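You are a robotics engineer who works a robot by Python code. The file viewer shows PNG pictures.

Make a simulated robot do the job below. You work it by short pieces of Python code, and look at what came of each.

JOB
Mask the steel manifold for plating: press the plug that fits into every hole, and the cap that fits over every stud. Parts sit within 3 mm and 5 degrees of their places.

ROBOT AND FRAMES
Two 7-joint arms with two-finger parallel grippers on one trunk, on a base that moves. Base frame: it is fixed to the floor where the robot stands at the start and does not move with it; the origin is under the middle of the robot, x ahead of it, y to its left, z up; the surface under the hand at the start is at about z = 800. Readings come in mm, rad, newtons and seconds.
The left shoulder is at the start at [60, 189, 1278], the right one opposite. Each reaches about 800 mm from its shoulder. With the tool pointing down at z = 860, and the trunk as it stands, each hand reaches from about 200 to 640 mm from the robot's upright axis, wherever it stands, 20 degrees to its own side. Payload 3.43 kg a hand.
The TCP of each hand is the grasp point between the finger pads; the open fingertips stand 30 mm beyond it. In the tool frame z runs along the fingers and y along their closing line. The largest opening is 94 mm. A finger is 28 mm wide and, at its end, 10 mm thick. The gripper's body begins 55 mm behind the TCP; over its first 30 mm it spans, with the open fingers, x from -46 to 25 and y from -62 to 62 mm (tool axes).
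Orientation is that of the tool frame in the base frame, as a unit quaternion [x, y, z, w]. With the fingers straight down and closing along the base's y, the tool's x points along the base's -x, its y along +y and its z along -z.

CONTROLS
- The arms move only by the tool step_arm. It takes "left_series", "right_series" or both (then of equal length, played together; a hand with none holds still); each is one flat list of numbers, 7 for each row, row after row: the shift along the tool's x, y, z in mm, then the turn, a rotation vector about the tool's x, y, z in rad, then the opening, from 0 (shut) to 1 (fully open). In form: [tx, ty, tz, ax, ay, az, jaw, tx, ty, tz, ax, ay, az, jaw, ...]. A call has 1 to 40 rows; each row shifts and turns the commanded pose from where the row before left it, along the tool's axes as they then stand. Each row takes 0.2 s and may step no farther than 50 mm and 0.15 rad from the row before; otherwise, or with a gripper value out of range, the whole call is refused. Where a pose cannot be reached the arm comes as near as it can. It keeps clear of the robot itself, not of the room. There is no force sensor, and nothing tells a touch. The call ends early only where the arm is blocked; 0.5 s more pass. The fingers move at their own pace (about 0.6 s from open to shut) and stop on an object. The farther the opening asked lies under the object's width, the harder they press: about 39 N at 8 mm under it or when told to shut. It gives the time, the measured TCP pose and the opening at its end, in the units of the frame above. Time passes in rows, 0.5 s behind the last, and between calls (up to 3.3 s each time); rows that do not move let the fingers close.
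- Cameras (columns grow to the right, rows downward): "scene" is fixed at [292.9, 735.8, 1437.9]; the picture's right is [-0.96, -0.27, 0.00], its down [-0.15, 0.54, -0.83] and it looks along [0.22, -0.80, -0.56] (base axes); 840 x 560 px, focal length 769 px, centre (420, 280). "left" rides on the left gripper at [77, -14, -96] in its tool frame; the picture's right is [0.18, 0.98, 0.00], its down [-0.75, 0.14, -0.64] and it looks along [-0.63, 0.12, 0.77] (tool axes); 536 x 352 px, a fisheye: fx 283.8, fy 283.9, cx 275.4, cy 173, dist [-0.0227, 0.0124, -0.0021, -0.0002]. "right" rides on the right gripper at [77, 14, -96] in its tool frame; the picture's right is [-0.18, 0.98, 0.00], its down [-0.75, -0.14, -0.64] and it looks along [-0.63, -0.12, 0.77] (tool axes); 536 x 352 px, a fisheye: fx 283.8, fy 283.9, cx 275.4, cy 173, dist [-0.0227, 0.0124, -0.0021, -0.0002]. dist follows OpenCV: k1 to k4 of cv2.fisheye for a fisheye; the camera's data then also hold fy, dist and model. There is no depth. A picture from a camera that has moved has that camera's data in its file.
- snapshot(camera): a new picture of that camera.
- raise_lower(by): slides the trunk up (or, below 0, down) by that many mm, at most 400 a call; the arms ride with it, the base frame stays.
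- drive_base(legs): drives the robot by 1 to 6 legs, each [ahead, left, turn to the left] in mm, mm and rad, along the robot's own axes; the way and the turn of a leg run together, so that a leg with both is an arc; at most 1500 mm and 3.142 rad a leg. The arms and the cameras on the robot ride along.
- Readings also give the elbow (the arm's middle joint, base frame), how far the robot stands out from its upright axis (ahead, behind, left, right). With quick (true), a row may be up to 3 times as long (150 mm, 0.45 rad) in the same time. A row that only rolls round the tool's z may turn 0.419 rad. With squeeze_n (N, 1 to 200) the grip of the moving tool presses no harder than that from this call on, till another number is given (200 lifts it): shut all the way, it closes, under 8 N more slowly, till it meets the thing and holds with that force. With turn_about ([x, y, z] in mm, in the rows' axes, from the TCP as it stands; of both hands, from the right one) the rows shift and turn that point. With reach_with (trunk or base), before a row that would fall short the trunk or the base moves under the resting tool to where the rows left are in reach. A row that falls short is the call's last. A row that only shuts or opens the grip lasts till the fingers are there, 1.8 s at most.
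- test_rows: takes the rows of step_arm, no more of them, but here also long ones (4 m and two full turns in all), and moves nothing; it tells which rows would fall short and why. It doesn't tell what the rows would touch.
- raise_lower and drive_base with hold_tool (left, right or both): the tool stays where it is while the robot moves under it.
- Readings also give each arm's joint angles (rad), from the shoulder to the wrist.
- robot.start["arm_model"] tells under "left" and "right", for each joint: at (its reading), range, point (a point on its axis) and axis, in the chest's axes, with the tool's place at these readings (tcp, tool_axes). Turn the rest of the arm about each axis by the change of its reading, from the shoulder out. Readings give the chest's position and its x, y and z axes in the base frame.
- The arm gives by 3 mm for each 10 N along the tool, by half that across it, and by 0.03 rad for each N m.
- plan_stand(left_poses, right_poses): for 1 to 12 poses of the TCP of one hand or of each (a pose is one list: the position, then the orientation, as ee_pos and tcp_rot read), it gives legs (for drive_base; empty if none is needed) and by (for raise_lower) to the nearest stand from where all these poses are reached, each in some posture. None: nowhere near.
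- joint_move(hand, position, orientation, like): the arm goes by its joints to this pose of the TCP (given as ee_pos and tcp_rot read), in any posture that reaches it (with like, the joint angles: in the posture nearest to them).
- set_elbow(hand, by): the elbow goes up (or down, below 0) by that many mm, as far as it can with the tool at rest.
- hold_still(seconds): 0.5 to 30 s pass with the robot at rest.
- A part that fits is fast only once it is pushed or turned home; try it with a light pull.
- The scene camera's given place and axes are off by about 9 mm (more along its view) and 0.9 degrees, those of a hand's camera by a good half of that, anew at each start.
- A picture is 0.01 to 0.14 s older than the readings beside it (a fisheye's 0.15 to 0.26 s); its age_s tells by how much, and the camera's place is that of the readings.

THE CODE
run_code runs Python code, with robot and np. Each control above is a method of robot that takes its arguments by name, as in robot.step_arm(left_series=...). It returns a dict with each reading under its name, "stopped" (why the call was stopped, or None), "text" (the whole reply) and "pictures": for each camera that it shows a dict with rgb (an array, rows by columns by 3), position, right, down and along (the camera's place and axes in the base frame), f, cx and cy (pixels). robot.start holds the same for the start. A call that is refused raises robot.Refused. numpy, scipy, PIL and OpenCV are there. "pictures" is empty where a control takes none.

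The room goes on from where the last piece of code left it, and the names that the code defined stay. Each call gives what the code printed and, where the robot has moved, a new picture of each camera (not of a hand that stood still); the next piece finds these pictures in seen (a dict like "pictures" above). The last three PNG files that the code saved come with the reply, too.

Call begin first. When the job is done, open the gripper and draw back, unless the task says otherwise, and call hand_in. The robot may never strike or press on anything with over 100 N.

Request:
begin()

```text
The code runs in /workdir/runs/start0.
time_s: 0.0
left_ee_pos: [382.4, 155.9, 1155.6]
left_tcp_rot: [0.0, 1.0, 0.0, 0.0]
left_gripper_width: 93.9
left_joint angles: [-0.103, 0.195, 0.291, 2.019, 0.002, 0.634, 0.101]
left_elbow: [196.3, 175.6, 1557.3]
right_ee_pos: [303.2, -173.7, 1059.8]
right_tcp_rot: [0.001, 1.0, 0.0, 0.0]
right_gripper_width: 94.0
right_joint angles: [-0.059, 0.033, 0.78, 2.087, 0.0, 0.243, 0.059]
right_elbow: [205.8, -180.0, 1524.6]
trunk travel left (down, up): [-850.0, 140.0]
robot x, y, heading: [2.5, -0.1, 0.001]
stands out: [430.0, 230.0, 261.0, 258.0]
chest position: [1.4, -1.2, 1276.9]
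chest axes: [[1.0, 0.0, -0.0011], [0.0, 1.0, 0.0], [0.0011, 0.0, 1.0]]
at 0 s; pictures: scene, right, left
```

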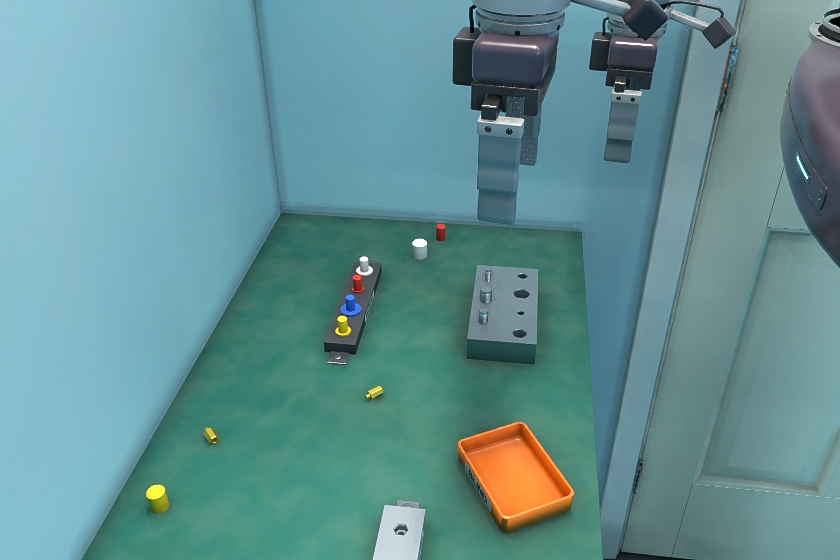

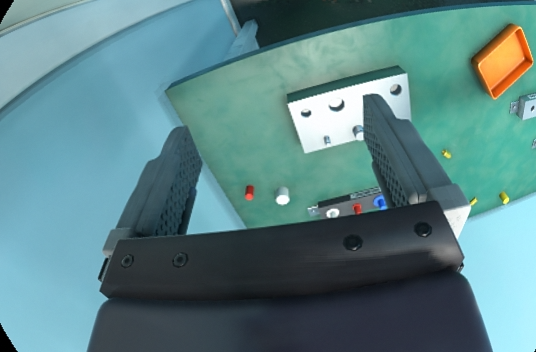

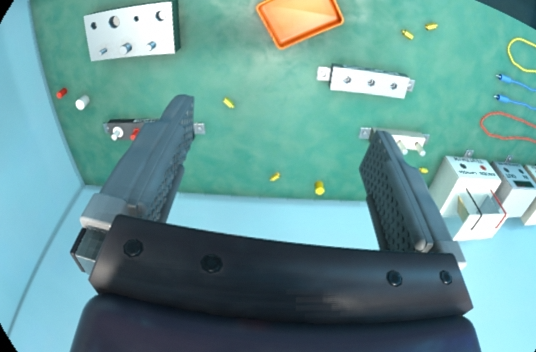

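```python
import cv2, json
from PIL import Image
s=robot.start
print(s.keys())
for k,v in s.items():
    if k not in('pictures',): print(k, v)
for c,p in s['pictures'].items():
    print(c,{k:v for k,v in p.items() if k!='rgb'})
im=s['pictures']['scene']['rgb']
Image.fromarray(im[200:400,300:580]).resize((1400,1000),Image.BICUBIC).save('a.png')
Image.fromarray(s['pictures']['left']['rgb']).resize((1608,1056),Image.BICUBIC).save('b.png')
Image.fromarray(s['pictures']['right']['rgb']).resize((1608,1056),Image.BICUBIC).save('c.png')
```

```text
dict_keys(['stopped', 'text', 'time_s', 'left_ee_pos', 'left_tcp_rot', 'left_gripper_width', 'left_joint angles', 'left_elbow', 'right_ee_pos', 'right_tcp_rot', 'right_gripper_width', 'right_joint angles', 'right_elbow', 'trunk travel left (down, up)', 'robot x, y, heading', 'stands out', 'chest position', 'chest axes', 'pictures', 'arm_model'])
stopped None
text time_s: 0.0
left_ee_pos: [382.4, 155.9, 1155.6]
left_tcp_rot: [0.0, 1.0, 0.0, 0.0]
left_gripper_width: 93.9
left_joint angles: [-0.103, 0.195, 0.291, 2.019, 0.002, 0.634, 0.101]
left_elbow: [196.3, 175.6, 1557.3]
right_ee_pos: [303.2, -173.7, 1059.8]
right_tcp_rot: [0.001, 1.0, 0.0, 0.0]
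right_gripper_width: 94.0
right_joint angles: [-0.059, 0.033, 0.78, 2.087, 0.0, 0.243, 0.059]
right_elbow: [205.8, -180.0, 1524.6]
trunk travel left (down, up): [-850.0, 140.0]
robot x, y, heading: [2.5, -0.1, 0.001]
stands out: [430.0, 230.0, 261.0, 258.0]
chest position: [1.4, -1.2, 1276.9]
chest axes: [[1.0, 0.0, -0.0011], [0.0, 1.0, 0.0], [0.0011, 0.0, 1.0]]
time_s 0.0
left_ee_pos [382.4, 155.9, 1155.6]
left_tcp_rot [0.0, 1.0, 0.0, 0.0]
left_gripper_width 93.9
left_joint angles [-0.103, 0.195, 0.291, 2.019, 0.002, 0.634, 0.101]
left_elbow [196.3, 175.6, 1557.3]
right_ee_pos [303.2, -173.7, 1059.8]
right_tcp_rot [0.001, 1.0, 0.0, 0.0]
right_gripper_width 94.0
right_joint angles [-0.059, 0.033, 0.78, 2.087, 0.0, 0.243, 0.059]
right_elbow [205.8, -180.0, 1524.6]
trunk travel left (down, up) [-850.0, 140.0]
robot x, y, heading [2.5, -0.1, 0.001]
stands out [430.0, 230.0, 261.0, 258.0]
chest position [1.4, -1.2, 1276.9]
chest axes [[1.0, 0.0, -0.0011], [0.0, 1.0, 0.0], [0.0011, 0.0, 1.0]]
arm_model {'left': {'at': [-0.1028, 0.19548, 0.29182, 2.01952, 0.00105, 0.63373, 0.10193], 'range': [[-2.25147, 2.25147], [-0.31416, 2.70526], [-0.45379, 1.65806], [0.03491, 2.56563], [-2.86234, 2.86234], [-2.00713, 0.95993], [-3.00197, 3.00197]], 'point': [[58.7, 188.9, -99.5], [58.6, 188.9, 0.5], [89.1, 185.7, 156.2], [193.4, 175.0, 280.4], [272.3, 166.8, 231.3], [380.9, 155.6, 83.3], [381.1, 155.6, 13.3]], 'axis': [[-0.0011, 0.0, 1.0], [0.1027, 0.9947, 0.0001], [0.1027, 0.9947, 0.0001], [0.1027, 0.9947, 0.0001], [-0.5907, 0.0609, 0.8046], [0.1019, 0.9948, -0.0005], [-0.002, 0.0007, 1.0]], 'slides': [False, False, False, False, False, False, False], 'tcp': [381.3, 155.5, -121.7], 'tool_axes': [[-1.0, 0.0002, -0.002], [0.0002, 1.0, -0.0007], [0.002, -0.0007, -1.0]]}, 'right': {'at': [-0.05969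, 0.03334, 0.77946, 2.08672, -0.00017, 0.24208, 0.05986], 'range': [[-2.25147, 2.25147], [-0.31416, 2.70526], [-0.45379, 1.65806], [0.03491, 2.56563], [-2.86234, 2.86234], [-2.00713, 0.95993], [-3.00197, 3.00197]], 'point': [[58.7, -188.8, -99.5], [58.6, -188.8, 0.5], [63.7, -188.4, 159.2], [202.5, -180.2, 243.3], [256.9, -176.9, 167.6], [301.1, -174.3, -10.9], [301.2, -174.3, -80.9]], 'axis': [[0.0011, 0.0, -1.0], [-0.0596, 0.9982, -0.0001], [-0.0596, 0.9982, -0.0001], [-0.0596, 0.9982, -0.0001], [0.2403, 0.0142, -0.9706], [-0.0598, 0.9982, -0.0002], [0.0011, -0.0001, -1.0]], 'slides': [False, False, False, False, False, False, False], 'tcp': [301.3, -174.3, -215.9], 'tool_axes': [[-1.0, 0.0001, -0.0011], [0.0001, 1.0, -0.0001], [0.0011, -0.0001, -1.0]]}}
scene {'position': array([ 292.9,  735.8, 1437.9]), 'right': array([-0.9625, -0.2714,  0.    ]), 'down': array([-0.1528,  0.5419, -0.8265]), 'along': array([ 0.2243, -0.7954, -0.563 ]), 'f': 769.3, 'cx': 420.0, 'cy': 280.0, 'age_s': 0.022}
right {'position': array([ 226., -159., 1157.]), 'right': array([ 1.840e-01,  9.829e-01, -6.000e-04]), 'down': array([ 0.7542, -0.1408,  0.6414]), 'along': array([ 0.6304, -0.1184, -0.7672]), 'f': 283.8, 'cx': 275.4, 'cy': 173.0, 'fy': 283.9, 'dist': array([-0.0227,  0.0124, -0.0021, -0.0002]), 'model': 'fisheye', 'age_s': 0.246}
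left {'position': array([ 307.3,  140.9, 1250.3]), 'right': array([-0.1828,  0.9831, -0.001 ]), 'down': array([0.7537, 0.1408, 0.6421]), 'along': array([ 0.6314,  0.1167, -0.7667]), 'f': 283.8, 'cx': 275.4, 'cy': 173.0, 'fy': 283.9, 'dist': array([-0.0227,  0.0124, -0.0021, -0.0002]), 'model': 'fisheye', 'age_s': 0.181}
at 0 s; pictures: a.png, b.png, c.png
```

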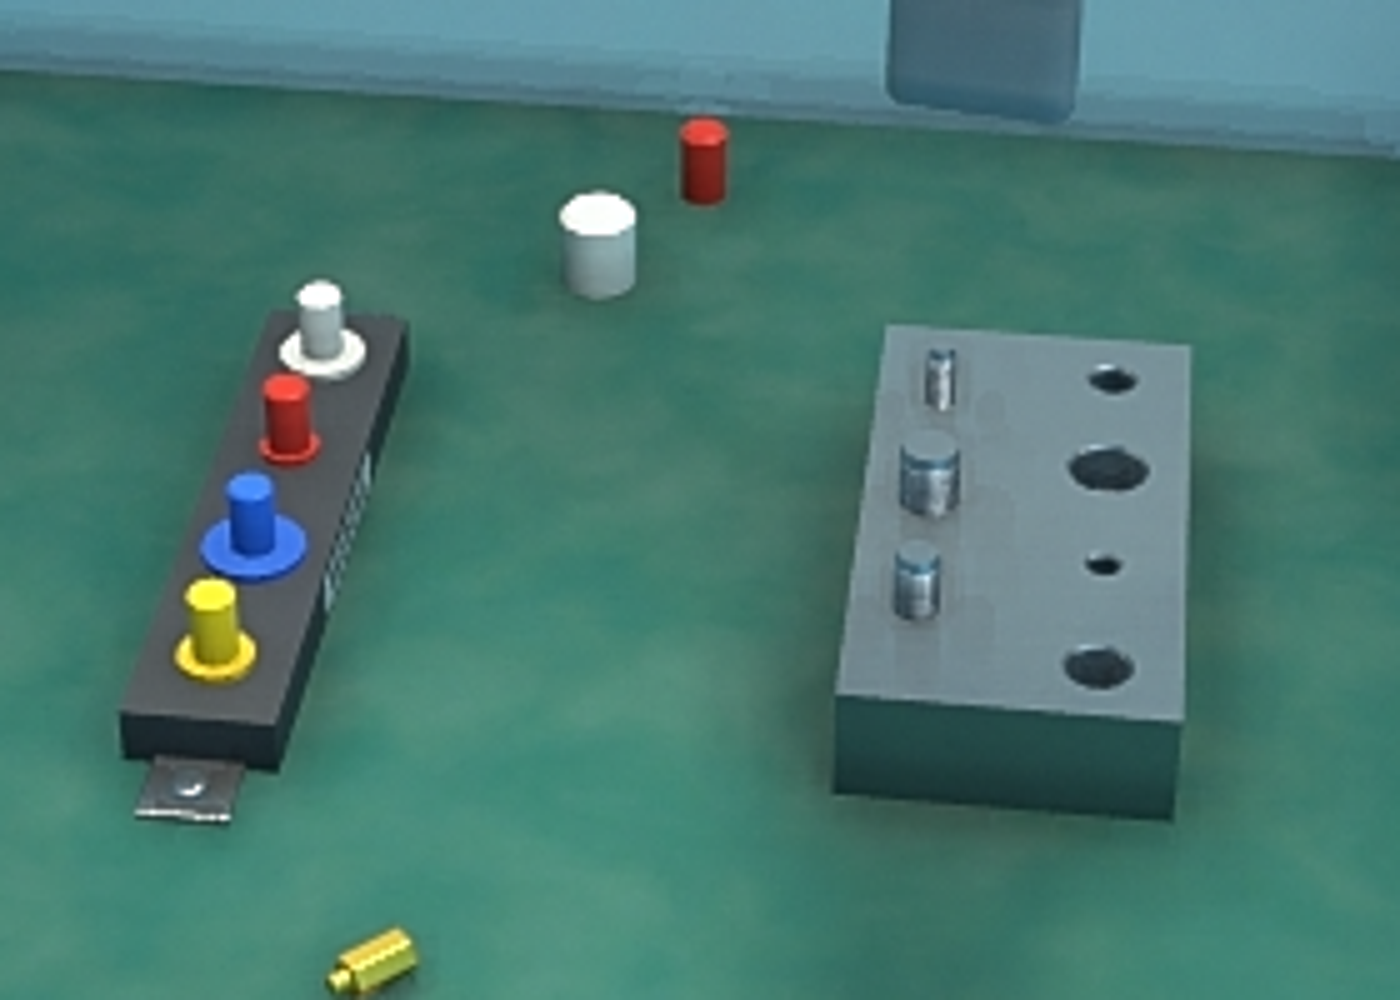

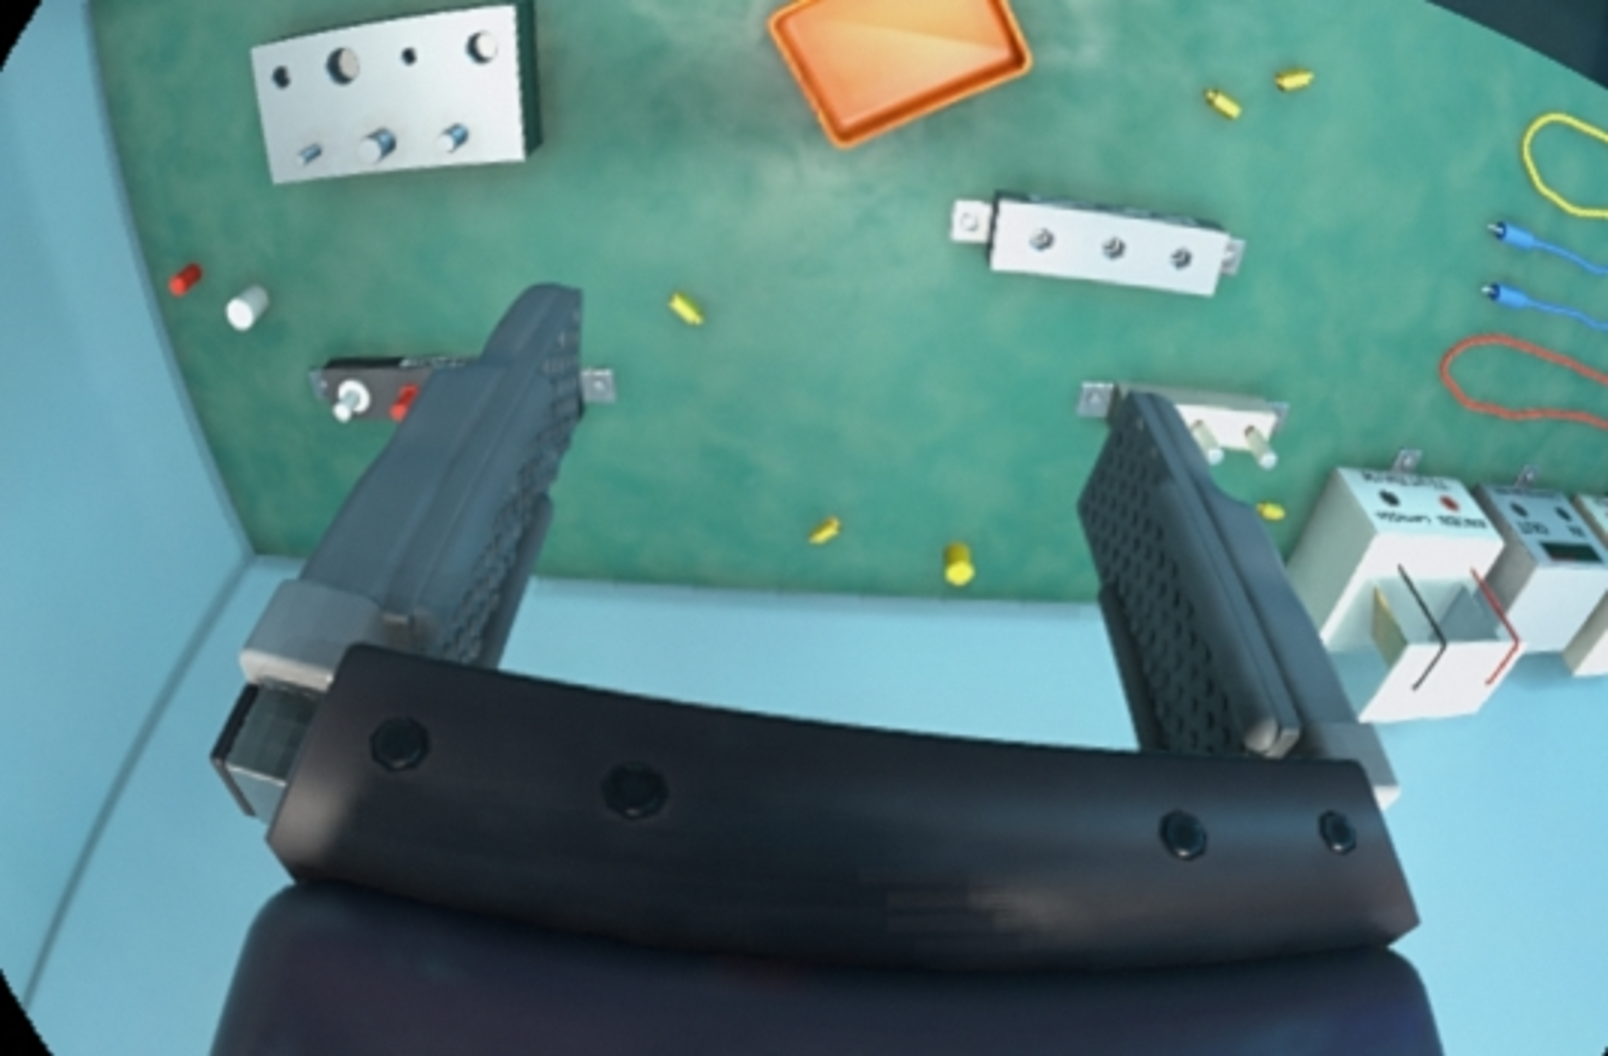

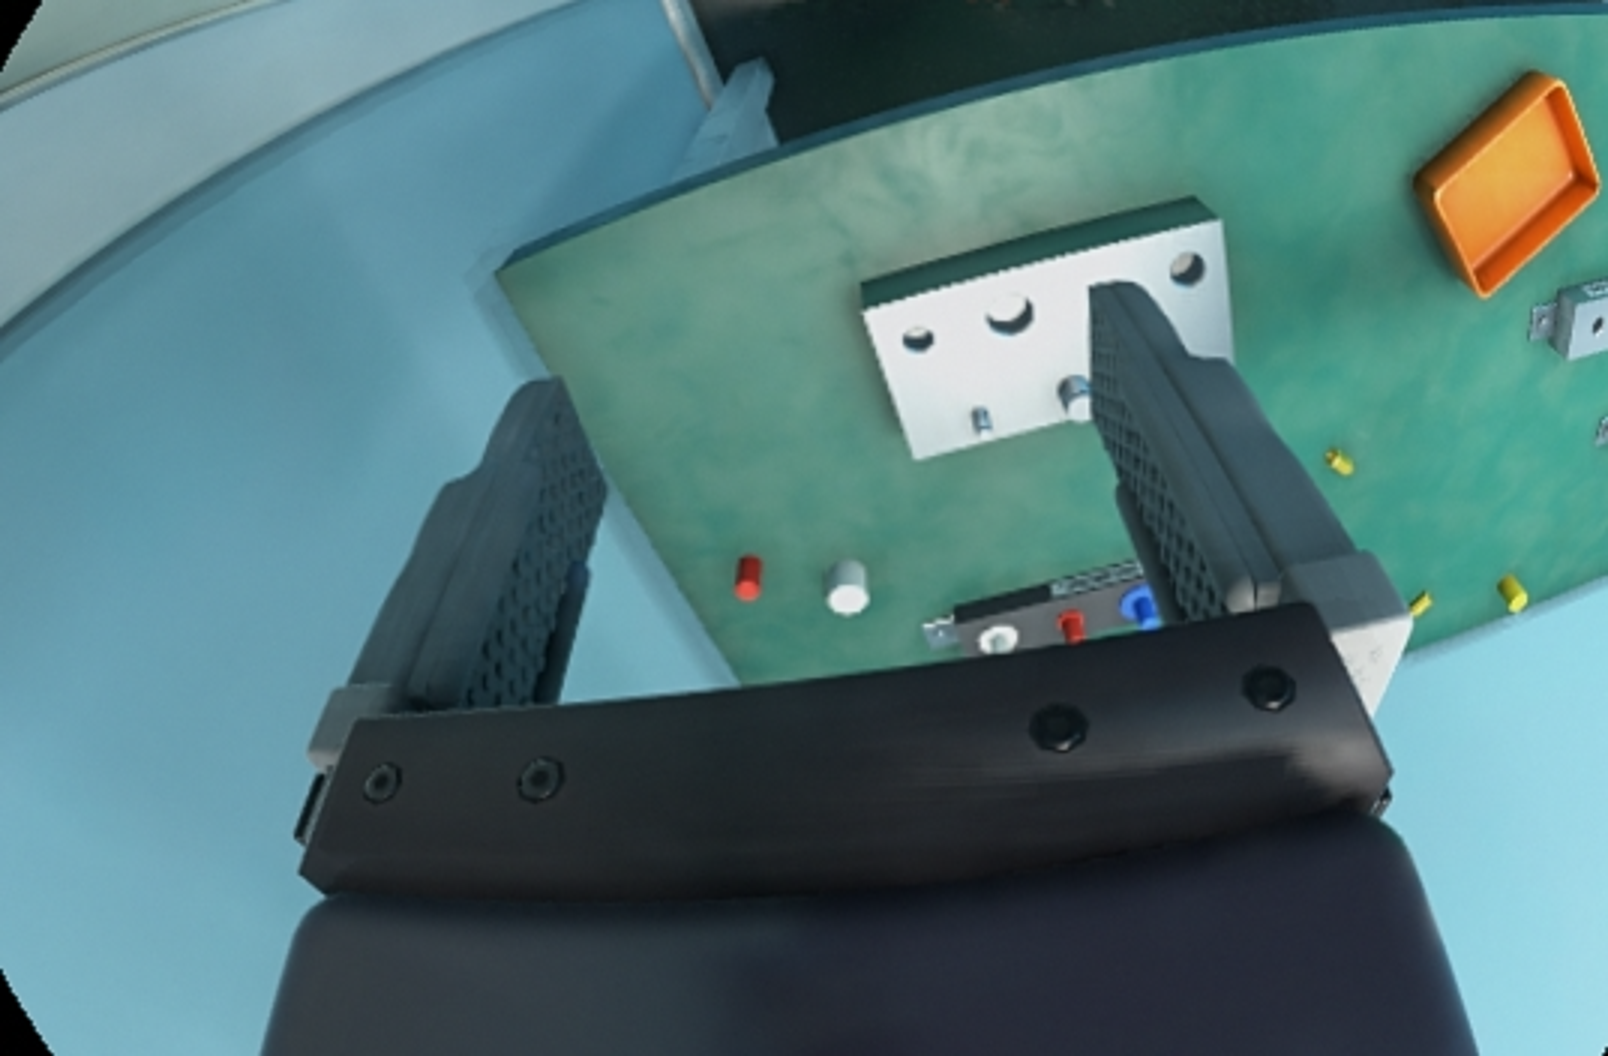

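```python
import time
from scipy.spatial.transform import Rotation as Rot
from scipy.optimize import least_squares
np.set_printoptions(precision=2,suppress=True,linewidth=150)
def camR(p):
    R=np.array([p['right'],p['down'],p['along']]).T
    u,_,vt=np.linalg.svd(R); return u@vt
def unproj_c(p,uv):
    u,v=uv
    x=(u-p['cx'])/p['f']; y=(v-p['cy'])/p.get('fy',p['f'])
    if p.get('model')=='fisheye':
        td=np.hypot(x,y); k=p['dist']; t=td
        for _ in range(12):
            t=td/(1+k[0]*t**2+k[1]*t**4+k[2]*t**6+k[3]*t**8)
        if td<1e-9: return np.array([0,0,1.])
        return np.array([x/td*np.sin(t),y/td*np.sin(t),np.cos(t)])
    d=np.array([x,y,1.]); return d/np.linalg.norm(d)
def proj_c(p,X):
    X=np.atleast_2d(X)
    if p.get('model')=='fisheye':
        r=np.hypot(X[:,0],X[:,1])+1e-12; t=np.arctan2(r,X[:,2]); k=p['dist']
        td=t*(1+k[0]*t**2+k[1]*t**4+k[2]*t**6+k[3]*t**8)
        return np.c_[p['cx']+p['f']*td*X[:,0]/r,p['cy']+p['fy']*td*X[:,1]/r]
    return np.c_[p['cx']+p['f']*X[:,0]/X[:,2],p['cy']+p['f']*X[:,1]/X[:,2]]
def ray(p,uv): return np.array(p['position'],float),camR(p)@unproj_c(p,uv)
def proj(p,X): return proj_c(p,(np.atleast_2d(X)-p['position'])@camR(p))
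def onz(p,uv,z):
    o,d=ray(p,uv); return o+d*(z-o[2])/d[2]
def tri(obs):
    A=np.zeros((3,3));b=np.zeros(3)
    rs=[ray(p,uv) for p,uv in obs]
    for o,d in rs:
        M=np.eye(3)-np.outer(d,d);A+=M;b+=M@o
    X=np.linalg.solve(A,b)
    return X,[float(np.linalg.norm(np.cross(X-o,d))) for o,d in rs]
P=s['pictures']
S,L,Rr=P['scene'],P['left'],P['right']
def sc(x,y): return (300+x/5-.4,200+y/5-.4)
def h3(x,y): return (x/3-.33,y/3-.33)
for n,a,b,c in [('hole1',sc(1112,379),h3(281,76),h3(918,339)),('hole2',sc(1108,468),h3(343,66),h3(1009,313)),('hole4',sc(1098,666),h3(482,46),h3(1187,268)),('redcap top',sc(704,131),h3(178,286),h3(748,590)),('whitecap top',sc(598,214),h3(241,316),h3(848,600)),('yellow cap',(156,492),h3(959,571),h3(1517,603))]:
    print(n,tri([(S,a),(L,b),(Rr,c)]))
for n,a in [('white',sc(320,295)),('red',sc(287,389)),('blue',sc(250,487)),('yellow',sc(211,596))]:
    print(n,onz(S,a,840))
for a in [(283,212),(582,232),(603,559),(85,559)]: print(onz(S,a,800))
```

```text
hole1 (array([ 396.88, -148.58,  839.5 ]), [5.890498042253786, 8.44328819644879, 3.7415425410274286])
hole2 (array([ 391.84, -108.41,  837.66]), [6.071128586809678, 8.693560579863572, 4.106042075082171])
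hole4 (array([380.87, -26.92, 835.27]), [5.479559877078935, 7.957665435265342, 4.326402462138686])
redcap top (array([ 538.65, -258.6 ,  830.95]), [9.082040755650729, 8.535127590011287, 3.875140609693474])
whitecap top (array([ 558.57, -206.84,  828.69]), [8.510310101484492, 8.093054139958188, 4.110278187542797])
yellow cap (array([693.11, 304.18, 815.84]), [3.2482814136799885, 2.9526030960330054, 3.855583561276546])
white [ 624.07 -139.55  840.  ]
red [616.96 -91.37 840.  ]
blue [610.74 -44.52 840.  ]
yellow [603.8   3.6 840. ]
[ 825.67 -299.25  800.  ]
[ 331.76 -369.76  800.  ]
[248.49 245.24 800.  ]
[727.67 380.35 800.  ]
at 0 s; pictures: none, as the robot has not moved
```

```python
import pickle
DOWN=Rot.from_quat([0,1,0,0]).as_matrix()
def Rz(a): return Rot.from_euler('z',a,degrees=True).as_matrix()
def Ry(a): return Rot.from_euler('y',a,degrees=True).as_matrix()
def Rx(a): return Rot.from_euler('x',a,degrees=True).as_matrix()
cur=dict(s)
def meas(h,r=None):
    r=r or cur
    return np.array(r[h+'_ee_pos'],float),Rot.from_quat(r[h+'_tcp_rot']).as_matrix()
cmd={h:list(meas(h)) for h in('left','right')}
jawc={'left':1.,'right':1.}
def upd(r):
    for k,v in r.items():
        if k!='pictures': cur[k]=v
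    if r.get('stopped'): print('STOPPED',r['stopped'])
    return r
def mkrows(p0,R0,p1,R1,jaw,step=30,rs=0.12,n=None):
    rv=Rot.from_matrix(R0.T@R1).as_rotvec()
    n=n or max(1,int(np.ceil(np.linalg.norm(p1-p0)/step)),int(np.ceil(np.linalg.norm(rv)/rs)))
    rows=[];Rc=R0
    for i in range(n):
        rows.append(list(Rc.T@(p1-p0)/n)+list(rv/n)+[jaw]); Rc=Rc@Rot.from_rotvec(rv/n).as_matrix()
    return rows
def flat(rows): return [float(x) for r in rows for x in r]
def goto(h,p=None,R=None,jaw=None,step=30,rs=0.12,hold=0,verbose=True,**kw):
    p0,R0=cmd[h]
    p=p0 if p is None else np.array(p,float); R=R0 if R is None else R
    if jaw is not None: jawc[h]=float(jaw)
    rows=mkrows(p0,R0,p,R,jawc[h],step,rs)+[[0]*6+[jawc[h]]]*hold
    for i in range(0,len(rows),40):
        r=upd(robot.step_arm(**{h+'_series':flat(rows[i:i+40])},**kw))
        if r.get('stopped'): break
    cmd[h]=[p.copy(),R.copy()]
    pm,Rm=meas(h)
    if verbose: print(h,'meas',pm,'err',pm-p,'rot err(mrad)',1000*Rot.from_matrix(Rm@R.T).as_rotvec(),'w',cur[h+'_gripper_width'])
    if r.get('stopped'):
        print(r['text']); cmd[h]=[pm,Rm]; raise RuntimeError('stopped')
    return r
def test(h,p,R):
    p0,R0=cmd[h]
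    return robot.test_rows(**{h+'_series':flat(mkrows(p0,R0,np.array(p,float),R,jawc[h],50,0.15)[:40])})['text']
shots=[]
def snap(c,tag=''):
    r=robot.snapshot(camera=c); upd(r)
    p=dict(r['pictures'][c]); p['cam']=c; p['tag']=tag
    if c!='scene': p['tp'],p['tR']=meas(c); p['cmd']=[x.copy() for x in cmd[c]]; p['w']=cur[c+'_gripper_width']
    p['id']=len(shots); shots.append(p); return p
def show(p,name,box=None,k=3):
    im=p['rgb'] if isinstance(p,dict) else p
    if box is not None: im=im[box[1]:box[3],box[0]:box[2]]
    Image.fromarray(im).resize((im.shape[1]*k,im.shape[0]*k),Image.BICUBIC).save(name)
print(test('right',[400,-90,940],DOWN))
r=goto('right',[400,-90,940],DOWN)
print(r['text'])
r2=robot.snapshot(camera='right'); print(r2['text'], r2.keys())
p=snap('right'); show(p,'a.png')
print({k:v for k,v in p.items() if k!='rgb'})
print(p['tR'].T@(p['position']-p['tp']), p['tR'].T@camR(p))
```

```text
every row is in reach
right meas [401.2 -91.5 938.8] err [ 1.2 -1.5 -1.2] rot err(mrad) [ 0.  0. -2.] w 94.0
time_s: 2.2
left_ee_pos: [382.8, 155.9, 1155.7]
left_tcp_rot: [0.0, 1.0, -0.001, -0.001]
left_gripper_width: 93.9
left_joint angles: [-0.105, 0.195, 0.291, 2.019, 0.002, 0.635, 0.103]
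left_elbow: [196.3, 175.6, 1557.3]
right_ee_pos: [401.2, -91.5, 938.8]
right_tcp_rot: [0.001, 1.0, 0.0, 0.0]
right_gripper_width: 94.0
right_joint angles: [-0.279, 0.632, 0.763, 1.511, 0.0, 0.237, 0.278]
right_elbow: [305.3, -117.4, 1399.5]
right joints allow a turn about the tool's z of: [2.618, -3.142]
trunk travel left (down, up): [-850.0, 140.0]
robot x, y, heading: [2.5, -0.1, 0.001]
stands out: [449.0, 230.0, 261.0, 269.0]
chest position: [2.1, 0.9, 1277.6]
chest axes: [[1.0, 0.0, -0.0017], [0.0, 1.0, -0.0003], [0.0017, 0.0003, 1.0]]
taken dict_keys(['stopped', 'text', 'taken', 'pictures'])
{'position': array([ 323.2,  -76.5, 1035.7]), 'right': array([0.18, 0.98, 0.  ]), 'down': array([ 0.75, -0.14,  0.64]), 'along': array([ 0.63, -0.12, -0.77]), 'f': 283.8, 'cx': 275.4, 'cy': 173.0, 'fy': 283.9, 'dist': array([-0.02,  0.01, -0.  , -0.  ]), 'model': 'fisheye', 'age_s': 0.237, 'cam': 'right', 'tag': '', 'tp': array([401.2, -91.5, 938.8]), 'tR': array([[-1.,  0.,  0.],
       [ 0.,  1.,  0.],
       [ 0.,  0., -1.]]), 'cmd': [array([400., -90., 940.]), array([[-1.,  0.,  0.],
       [ 0.,  1.,  0.],
       [ 0.,  0., -1.]])], 'w': 94.0, 'id': 0}
[ 78.03  14.84 -96.9 ] [[-0.18 -0.75 -0.63]
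 [ 0.98 -0.14 -0.12]
 [-0.   -0.64  0.77]]
at 2 s; pictures: scene, right, a.png
```

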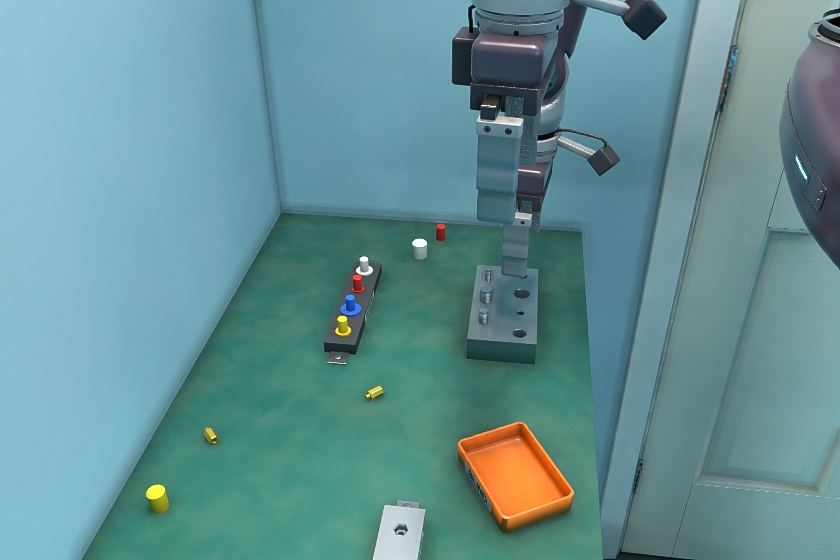

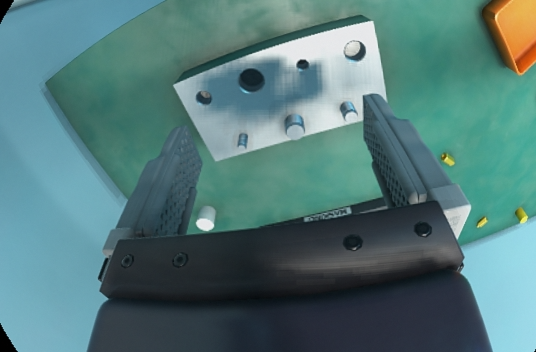

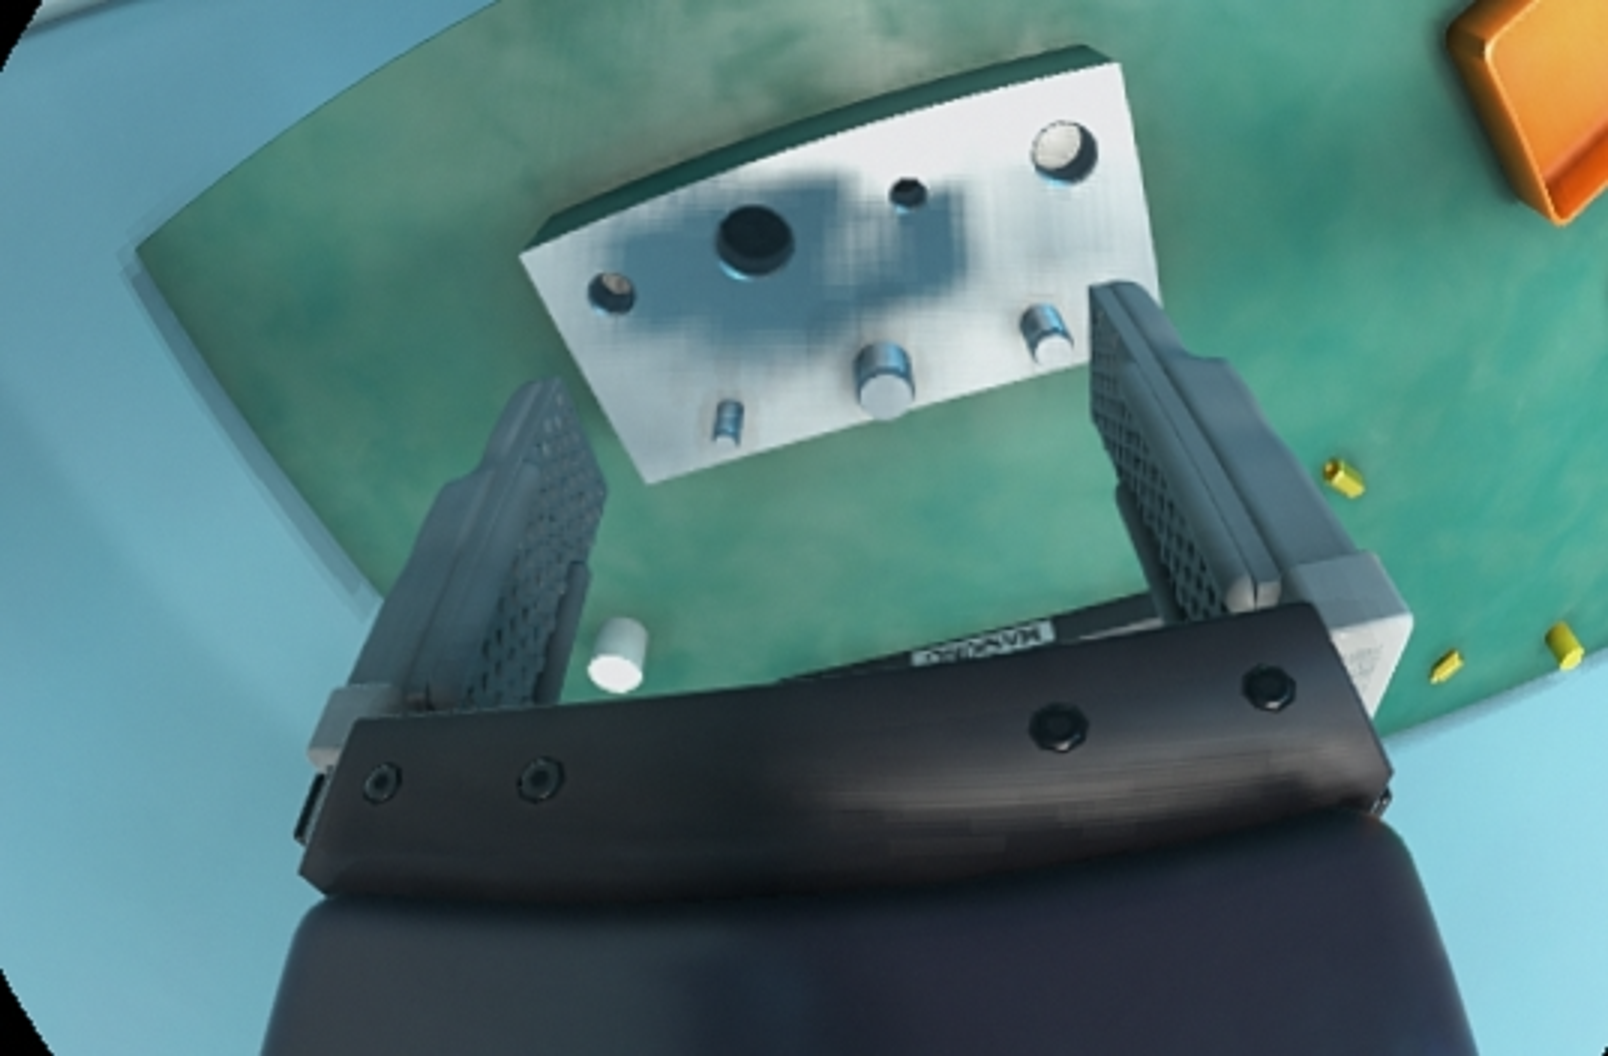

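```python
views=[([420,-90,910],DOWN),([440,-90,900],Rz(15)@DOWN),([410,-60,930],Rz(-30)@DOWN),([420,-70,930],Rz(-70)@DOWN),
       ([430,-90,980],Rz(0)@DOWN),([420,-110,930],Rz(45)@DOWN),([420,-100,930],Rz(90)@DOWN),([430,-90,920],Rz(10)@Ry(20)@DOWN),([380,-90,920],Rz(10)@Ry(-20)@DOWN),
       ([420,-110,930],Rx(20)@DOWN),([420,-60,930],Rx(-20)@DOWN),([380,-90,900],Rz(10)@DOWN)]
for p_,R_ in views:
    t=test('right',p_,R_)
    if 'every row' not in t: print('skip',p_,t); continue
    goto('right',p_,R_,hold=2); snap('right','cal')
def sheet(ps,name,cols=3,k=1):
    ims=[p['rgb'] if isinstance(p,dict) else p for p in ps]
    while len(ims)%cols: ims.append(np.zeros_like(ims[0]))
    im=np.vstack([np.hstack(ims[i:i+cols]) for i in range(0,len(ims),cols)])
    show(im,name,k=k)
sheet(shots[1:],'a.png')
```

```text
right meas [418.3 -90.9 908.5] err [-1.7 -0.9 -1.5] rot err(mrad) [ 0.  0. -2.] w 94.0
right meas [439.2 -90.9 901.2] err [-0.8 -0.9  1.2] rot err(mrad) [ 2.24 -1.72  3.04] w 94.0
right meas [409.5 -60.2 931.3] err [-0.5 -0.2  1.3] rot err(mrad) [ 3.87 -1.04  3.55] w 94.0
right meas [420.3 -70.8 930.4] err [ 0.3 -0.8  0.4] rot err(mrad) [ 2.95  7.7  -0.87] w 94.0
right meas [428.4 -90.8 980.4] err [-1.6 -0.8  0.4] rot err(mrad) [4. 0. 0.] w 94.0
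right meas [ 419.3 -111.1  932.4] err [-0.7 -1.1  2.4] rot err(mrad) [-1.53  3.69 -3.97] w 94.0
right meas [ 419.7 -100.6  931.8] err [-0.3 -0.6  1.8] rot err(mrad) [0.   2.83 5.66] w 94.0
right meas [428.5 -91.6 921.8] err [-1.5 -1.6  1.8] rot err(mrad) [-1.64 -0.1   0.64] w 94.0
right meas [378.8 -92.1 922.7] err [-1.2 -2.1  2.7] rot err(mrad) [-2.63 -0.28  1.91] w 94.0
right meas [ 421.4 -111.3  931.9] err [ 1.4 -1.3  1.9] rot err(mrad) [-5.28 -0.69  3.94] w 94.0
skip [420, -60, 930] right hand would fall short: row 3, 4, 5 (row 3: joint 7 at its end (1 is at the shoulder); short by 9.0 mm and 0.122 rad; another posture of the arm reaches the last pose; with reach_with the robot looks for a place from which the rows are in reach)
right meas [379.1 -91.3 901.7] err [-0.9 -1.3  1.7] rot err(mrad) [-0.35  3.99 -0.28] w 94.0
at 24 s; pictures: scene, right, a.png
```

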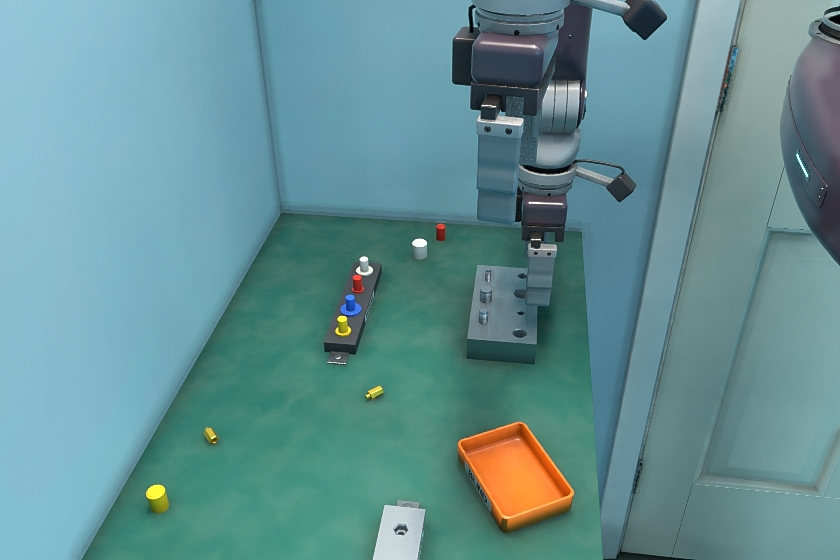

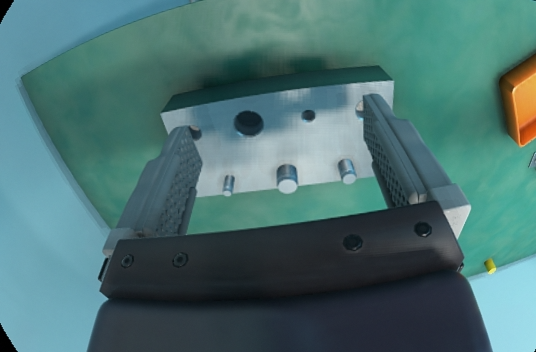

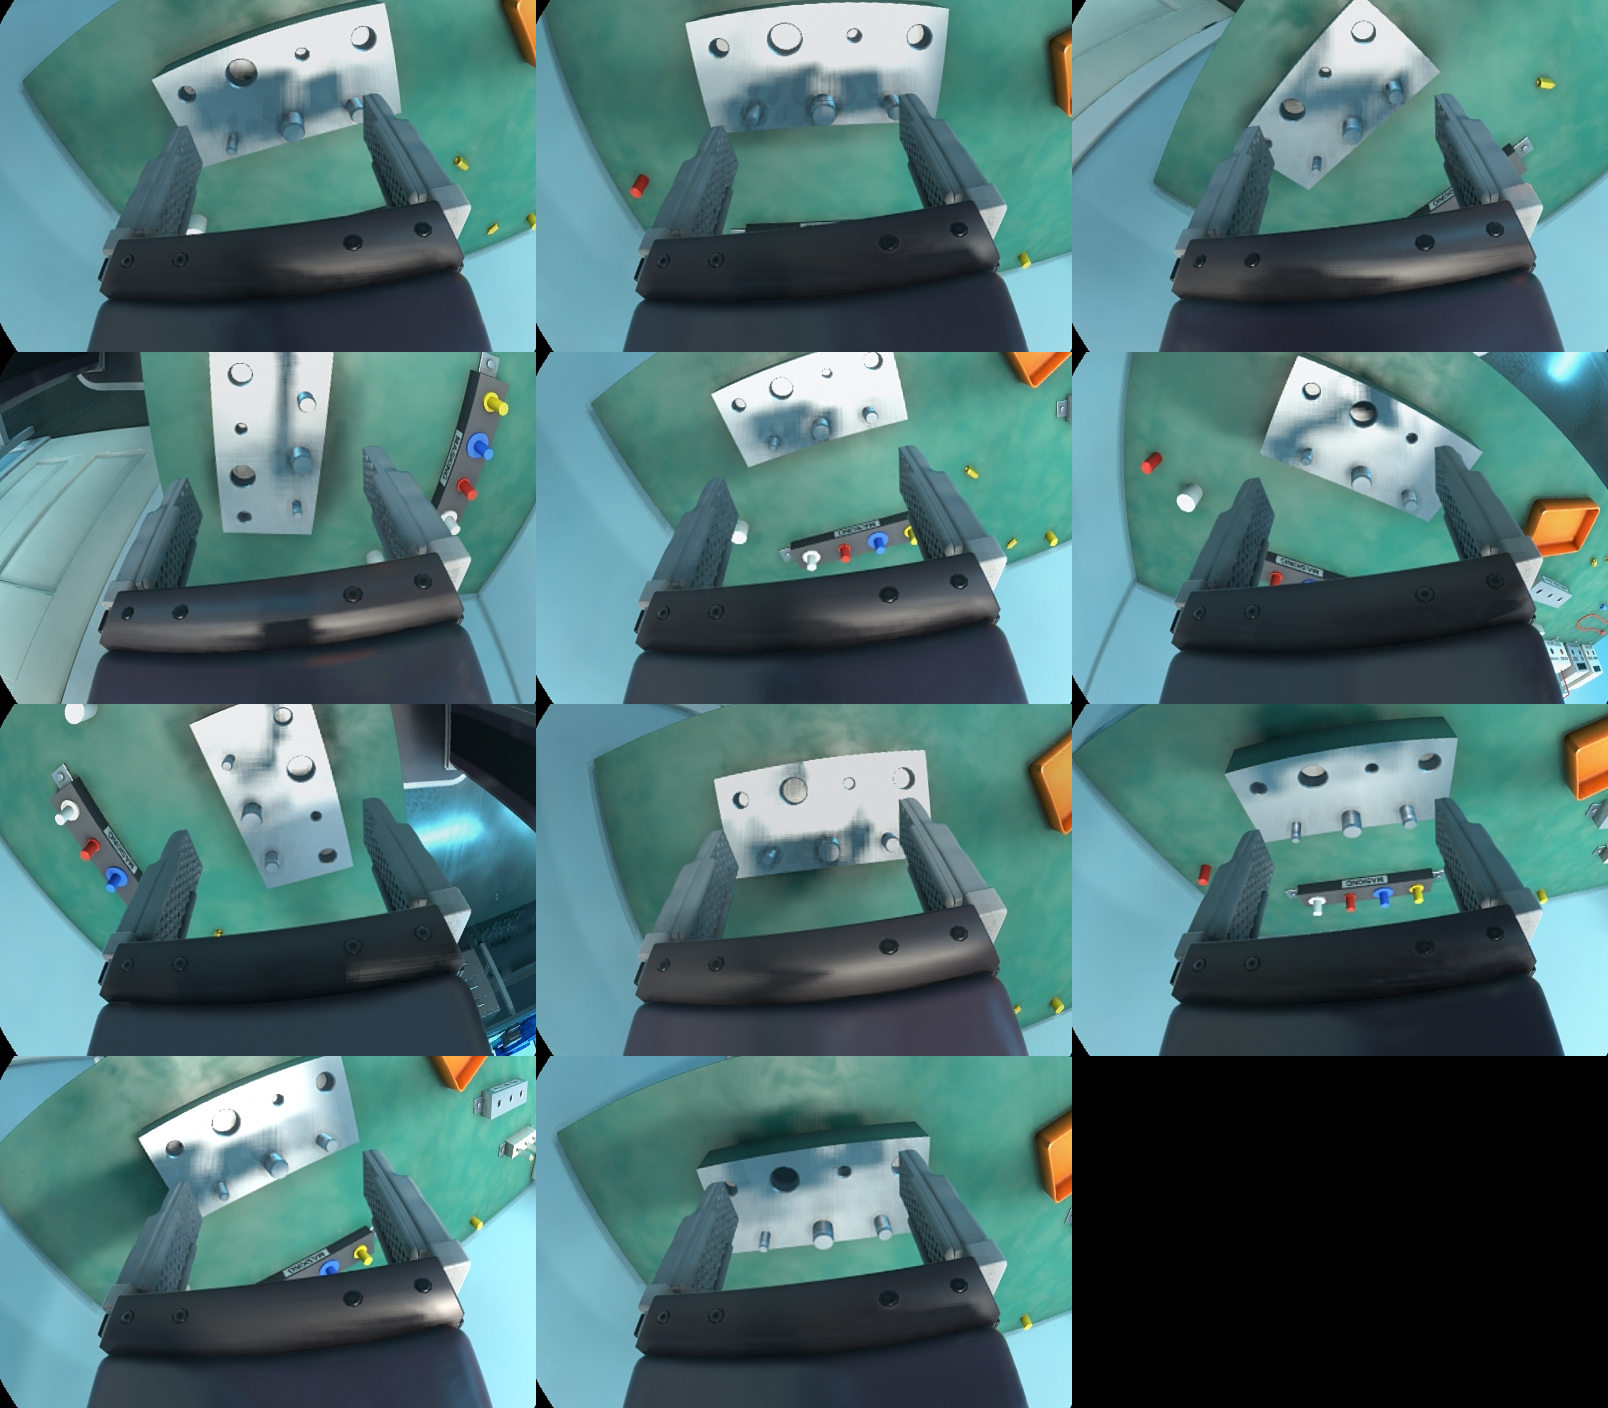

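```python
print(cur['right_joint angles'])
obs={0:dict(A=h3(520,256),B=h3(1120,63),D=h3(648,484),h1=h3(612,293),h2=h3(755,241),h3=h3(908,194),h4=h3(1064,152)),
1:dict(A=(152,78),B=(383,3),h1=(187,93),h2=(241,72),h3=(302,53),h4=(363,38)),
2:dict(A=(150,21),B=(412,8),h1=(183,47),h2=(249,39),h3=(317,35),h4=(382,36)),
3:dict(C=(367,71),D=(238,189),h2=(220,109),h3=(253,72),h4=(291,31)),
4:dict(A=(222,180),D=(313,182),h1=(244,164),h2=(242,123),h3=(241,76),h4=(240,21)),
5:dict(A=(175,42),D=(212,115),C=(371,67),h1=(202,52),h2=(245,36),h3=(290,21)),
6:dict(D=(189,101),C=(357,169),B=(409,100),h1=(239,39),h2=(291,61),h3=(339,86)),
7:dict(D=(190,21),C=(267,184),B=(352,162),h1=(283,11),h2=(301,63),h3=(316,112),h4=(327,152)),
8:dict(A=(178,75),B=(388,46),h1=(204,96),h2=(257,86),h3=(312,79),h4=(367,74)),
9:dict(A=(153,68),B=(385,34),h1=(186,84),h2=(240,72),h3=(299,64),h4=(357,57)),
10:dict(A=(138,82),C=(358,86),h1=(174,92),h2=(225,65),h3=(278,43),h4=(324,25)),
11:dict(A=(161,112),B=(393,80),h2=(249,123),h3=(308,115))}
HE0={'right':(np.array([77,14,-96.]),Rot.from_matrix(np.mean([p['tR'].T@camR(p) for p in shots],0)).as_matrix()),
     'left':(np.array([77,-14,-96.]),meas('left',s)[1].T@camR(L))}
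print(np.array([p['tR'].T@(p['position']-p['tp']) for p in shots]))
def rv(v): return Rot.from_rotvec(v).as_matrix()
def campose(p,he,d=np.zeros(6)):
    tp=p['tp']+d[:3]; tR=rv(d[3:])@p['tR']
    return tp+tR@he[0],tR@he[1]
names=['A','B','C','D','h1','h2','h3','h4']
X0={n:tri([(shots[i],o[n]) for i,o in obs.items() if n in o])[0] for n in names}
def res(x):
    he=(HE0['right'][0]+x[:3],HE0['right'][1]@rv(x[3:6])); z=x[6]
    X={n:np.r_[x[7+2*k:9+2*k],z] for k,n in enumerate(names)}
    d=x[23:].reshape(-1,6); out=[x[:3]/5,x[3:6]/.012]
    for i,o in obs.items():
        c,R=campose(shots[i],he,d[i])
        out.append(((proj_c(shots[i],(np.array([X[n] for n in o])-c)@R)-np.array(list(o.values())))/.6).ravel())
        out+= [d[i,:3]/.8,d[i,3:]/.003]
    return np.concatenate(out)
x0=np.r_[np.zeros(6),836,np.concatenate([X0[n][:2] for n in names]),np.zeros(72)]
f=least_squares(res,x0,x_scale='jac'); x=f.x
print(f.cost,len(f.fun),x[:3],x[3:6]*1000,x[6]); print(x[7:23].reshape(-1,2)); print(x[23:].reshape(-1,6)*[1,1,1,1e3,1e3,1e3])
xb=x.copy()
```

```text
[-0.297, 1.052, 0.188, 1.904, -1.463, 0.0, 1.587]
[[ 78.03  14.84 -96.9 ]
 [ 76.43  15.15 -95.9 ]
 [ 77.93  16.9  -96.35]
 [ 77.59  15.35 -96.56]
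 [ 77.56  14.29 -95.27]
 [ 76.2   15.98 -96.14]
 [ 77.7   14.62 -95.89]
 [ 76.11  15.5  -95.16]
 [ 77.15  15.1  -96.87]
 [ 76.16  14.44 -95.31]
 [ 78.91  13.71 -95.52]
 [ 76.69  15.29 -95.69]]
49.27098851790921 220 [ 0.69 -0.37 -9.46] [6.93 2.79 2.15] 831.4561429277516
[[ 386.46 -174.94]
 [ 363.46  -10.63]
 [ 447.1     0.82]
 [ 470.9  -162.16]
 [ 404.8  -152.98]
 [ 398.55 -110.95]
 [ 392.82  -68.99]
 [ 386.62  -27.02]]
[[-0.42 -0.12 -0.28 -0.27  0.06  1.32]
 [ 0.05 -0.06  0.55 -0.38  0.24  2.63]
 [-0.71 -0.28  0.3  -0.24  0.99 -1.22]
 [ 0.19 -1.03  0.75 -2.37 -0.48  0.79]
 [ 0.14 -0.03 -0.55  1.23  0.53  4.33]
 [ 1.03  0.73  0.1   1.89 -2.14 -0.62]
 [-0.35 -0.48  0.3  -0.8   0.62 -1.92]
 [ 0.48  0.38 -0.37  0.03 -0.46 -3.01]
 [ 0.28  0.58 -0.01  0.23 -0.45 -2.16]
 [-0.1   0.75 -0.63  0.37  0.24  0.8 ]
 [-0.7  -0.23 -0.2   0.01  1.2  -0.04]
 [ 0.11 -0.21  0.05  0.06 -0.02 -0.5 ]]
at 24 s; pictures: none, as the robot has not moved
```

```python
show(shots[2],'a.png',(150,0,420,140),6)
show(shots[11],'b.png',(150,60,420,210),6)
show(shots[4],'c.png',(200,0,536,200),5)
```

```text
at 24 s; pictures: a.png, b.png, c.png
```

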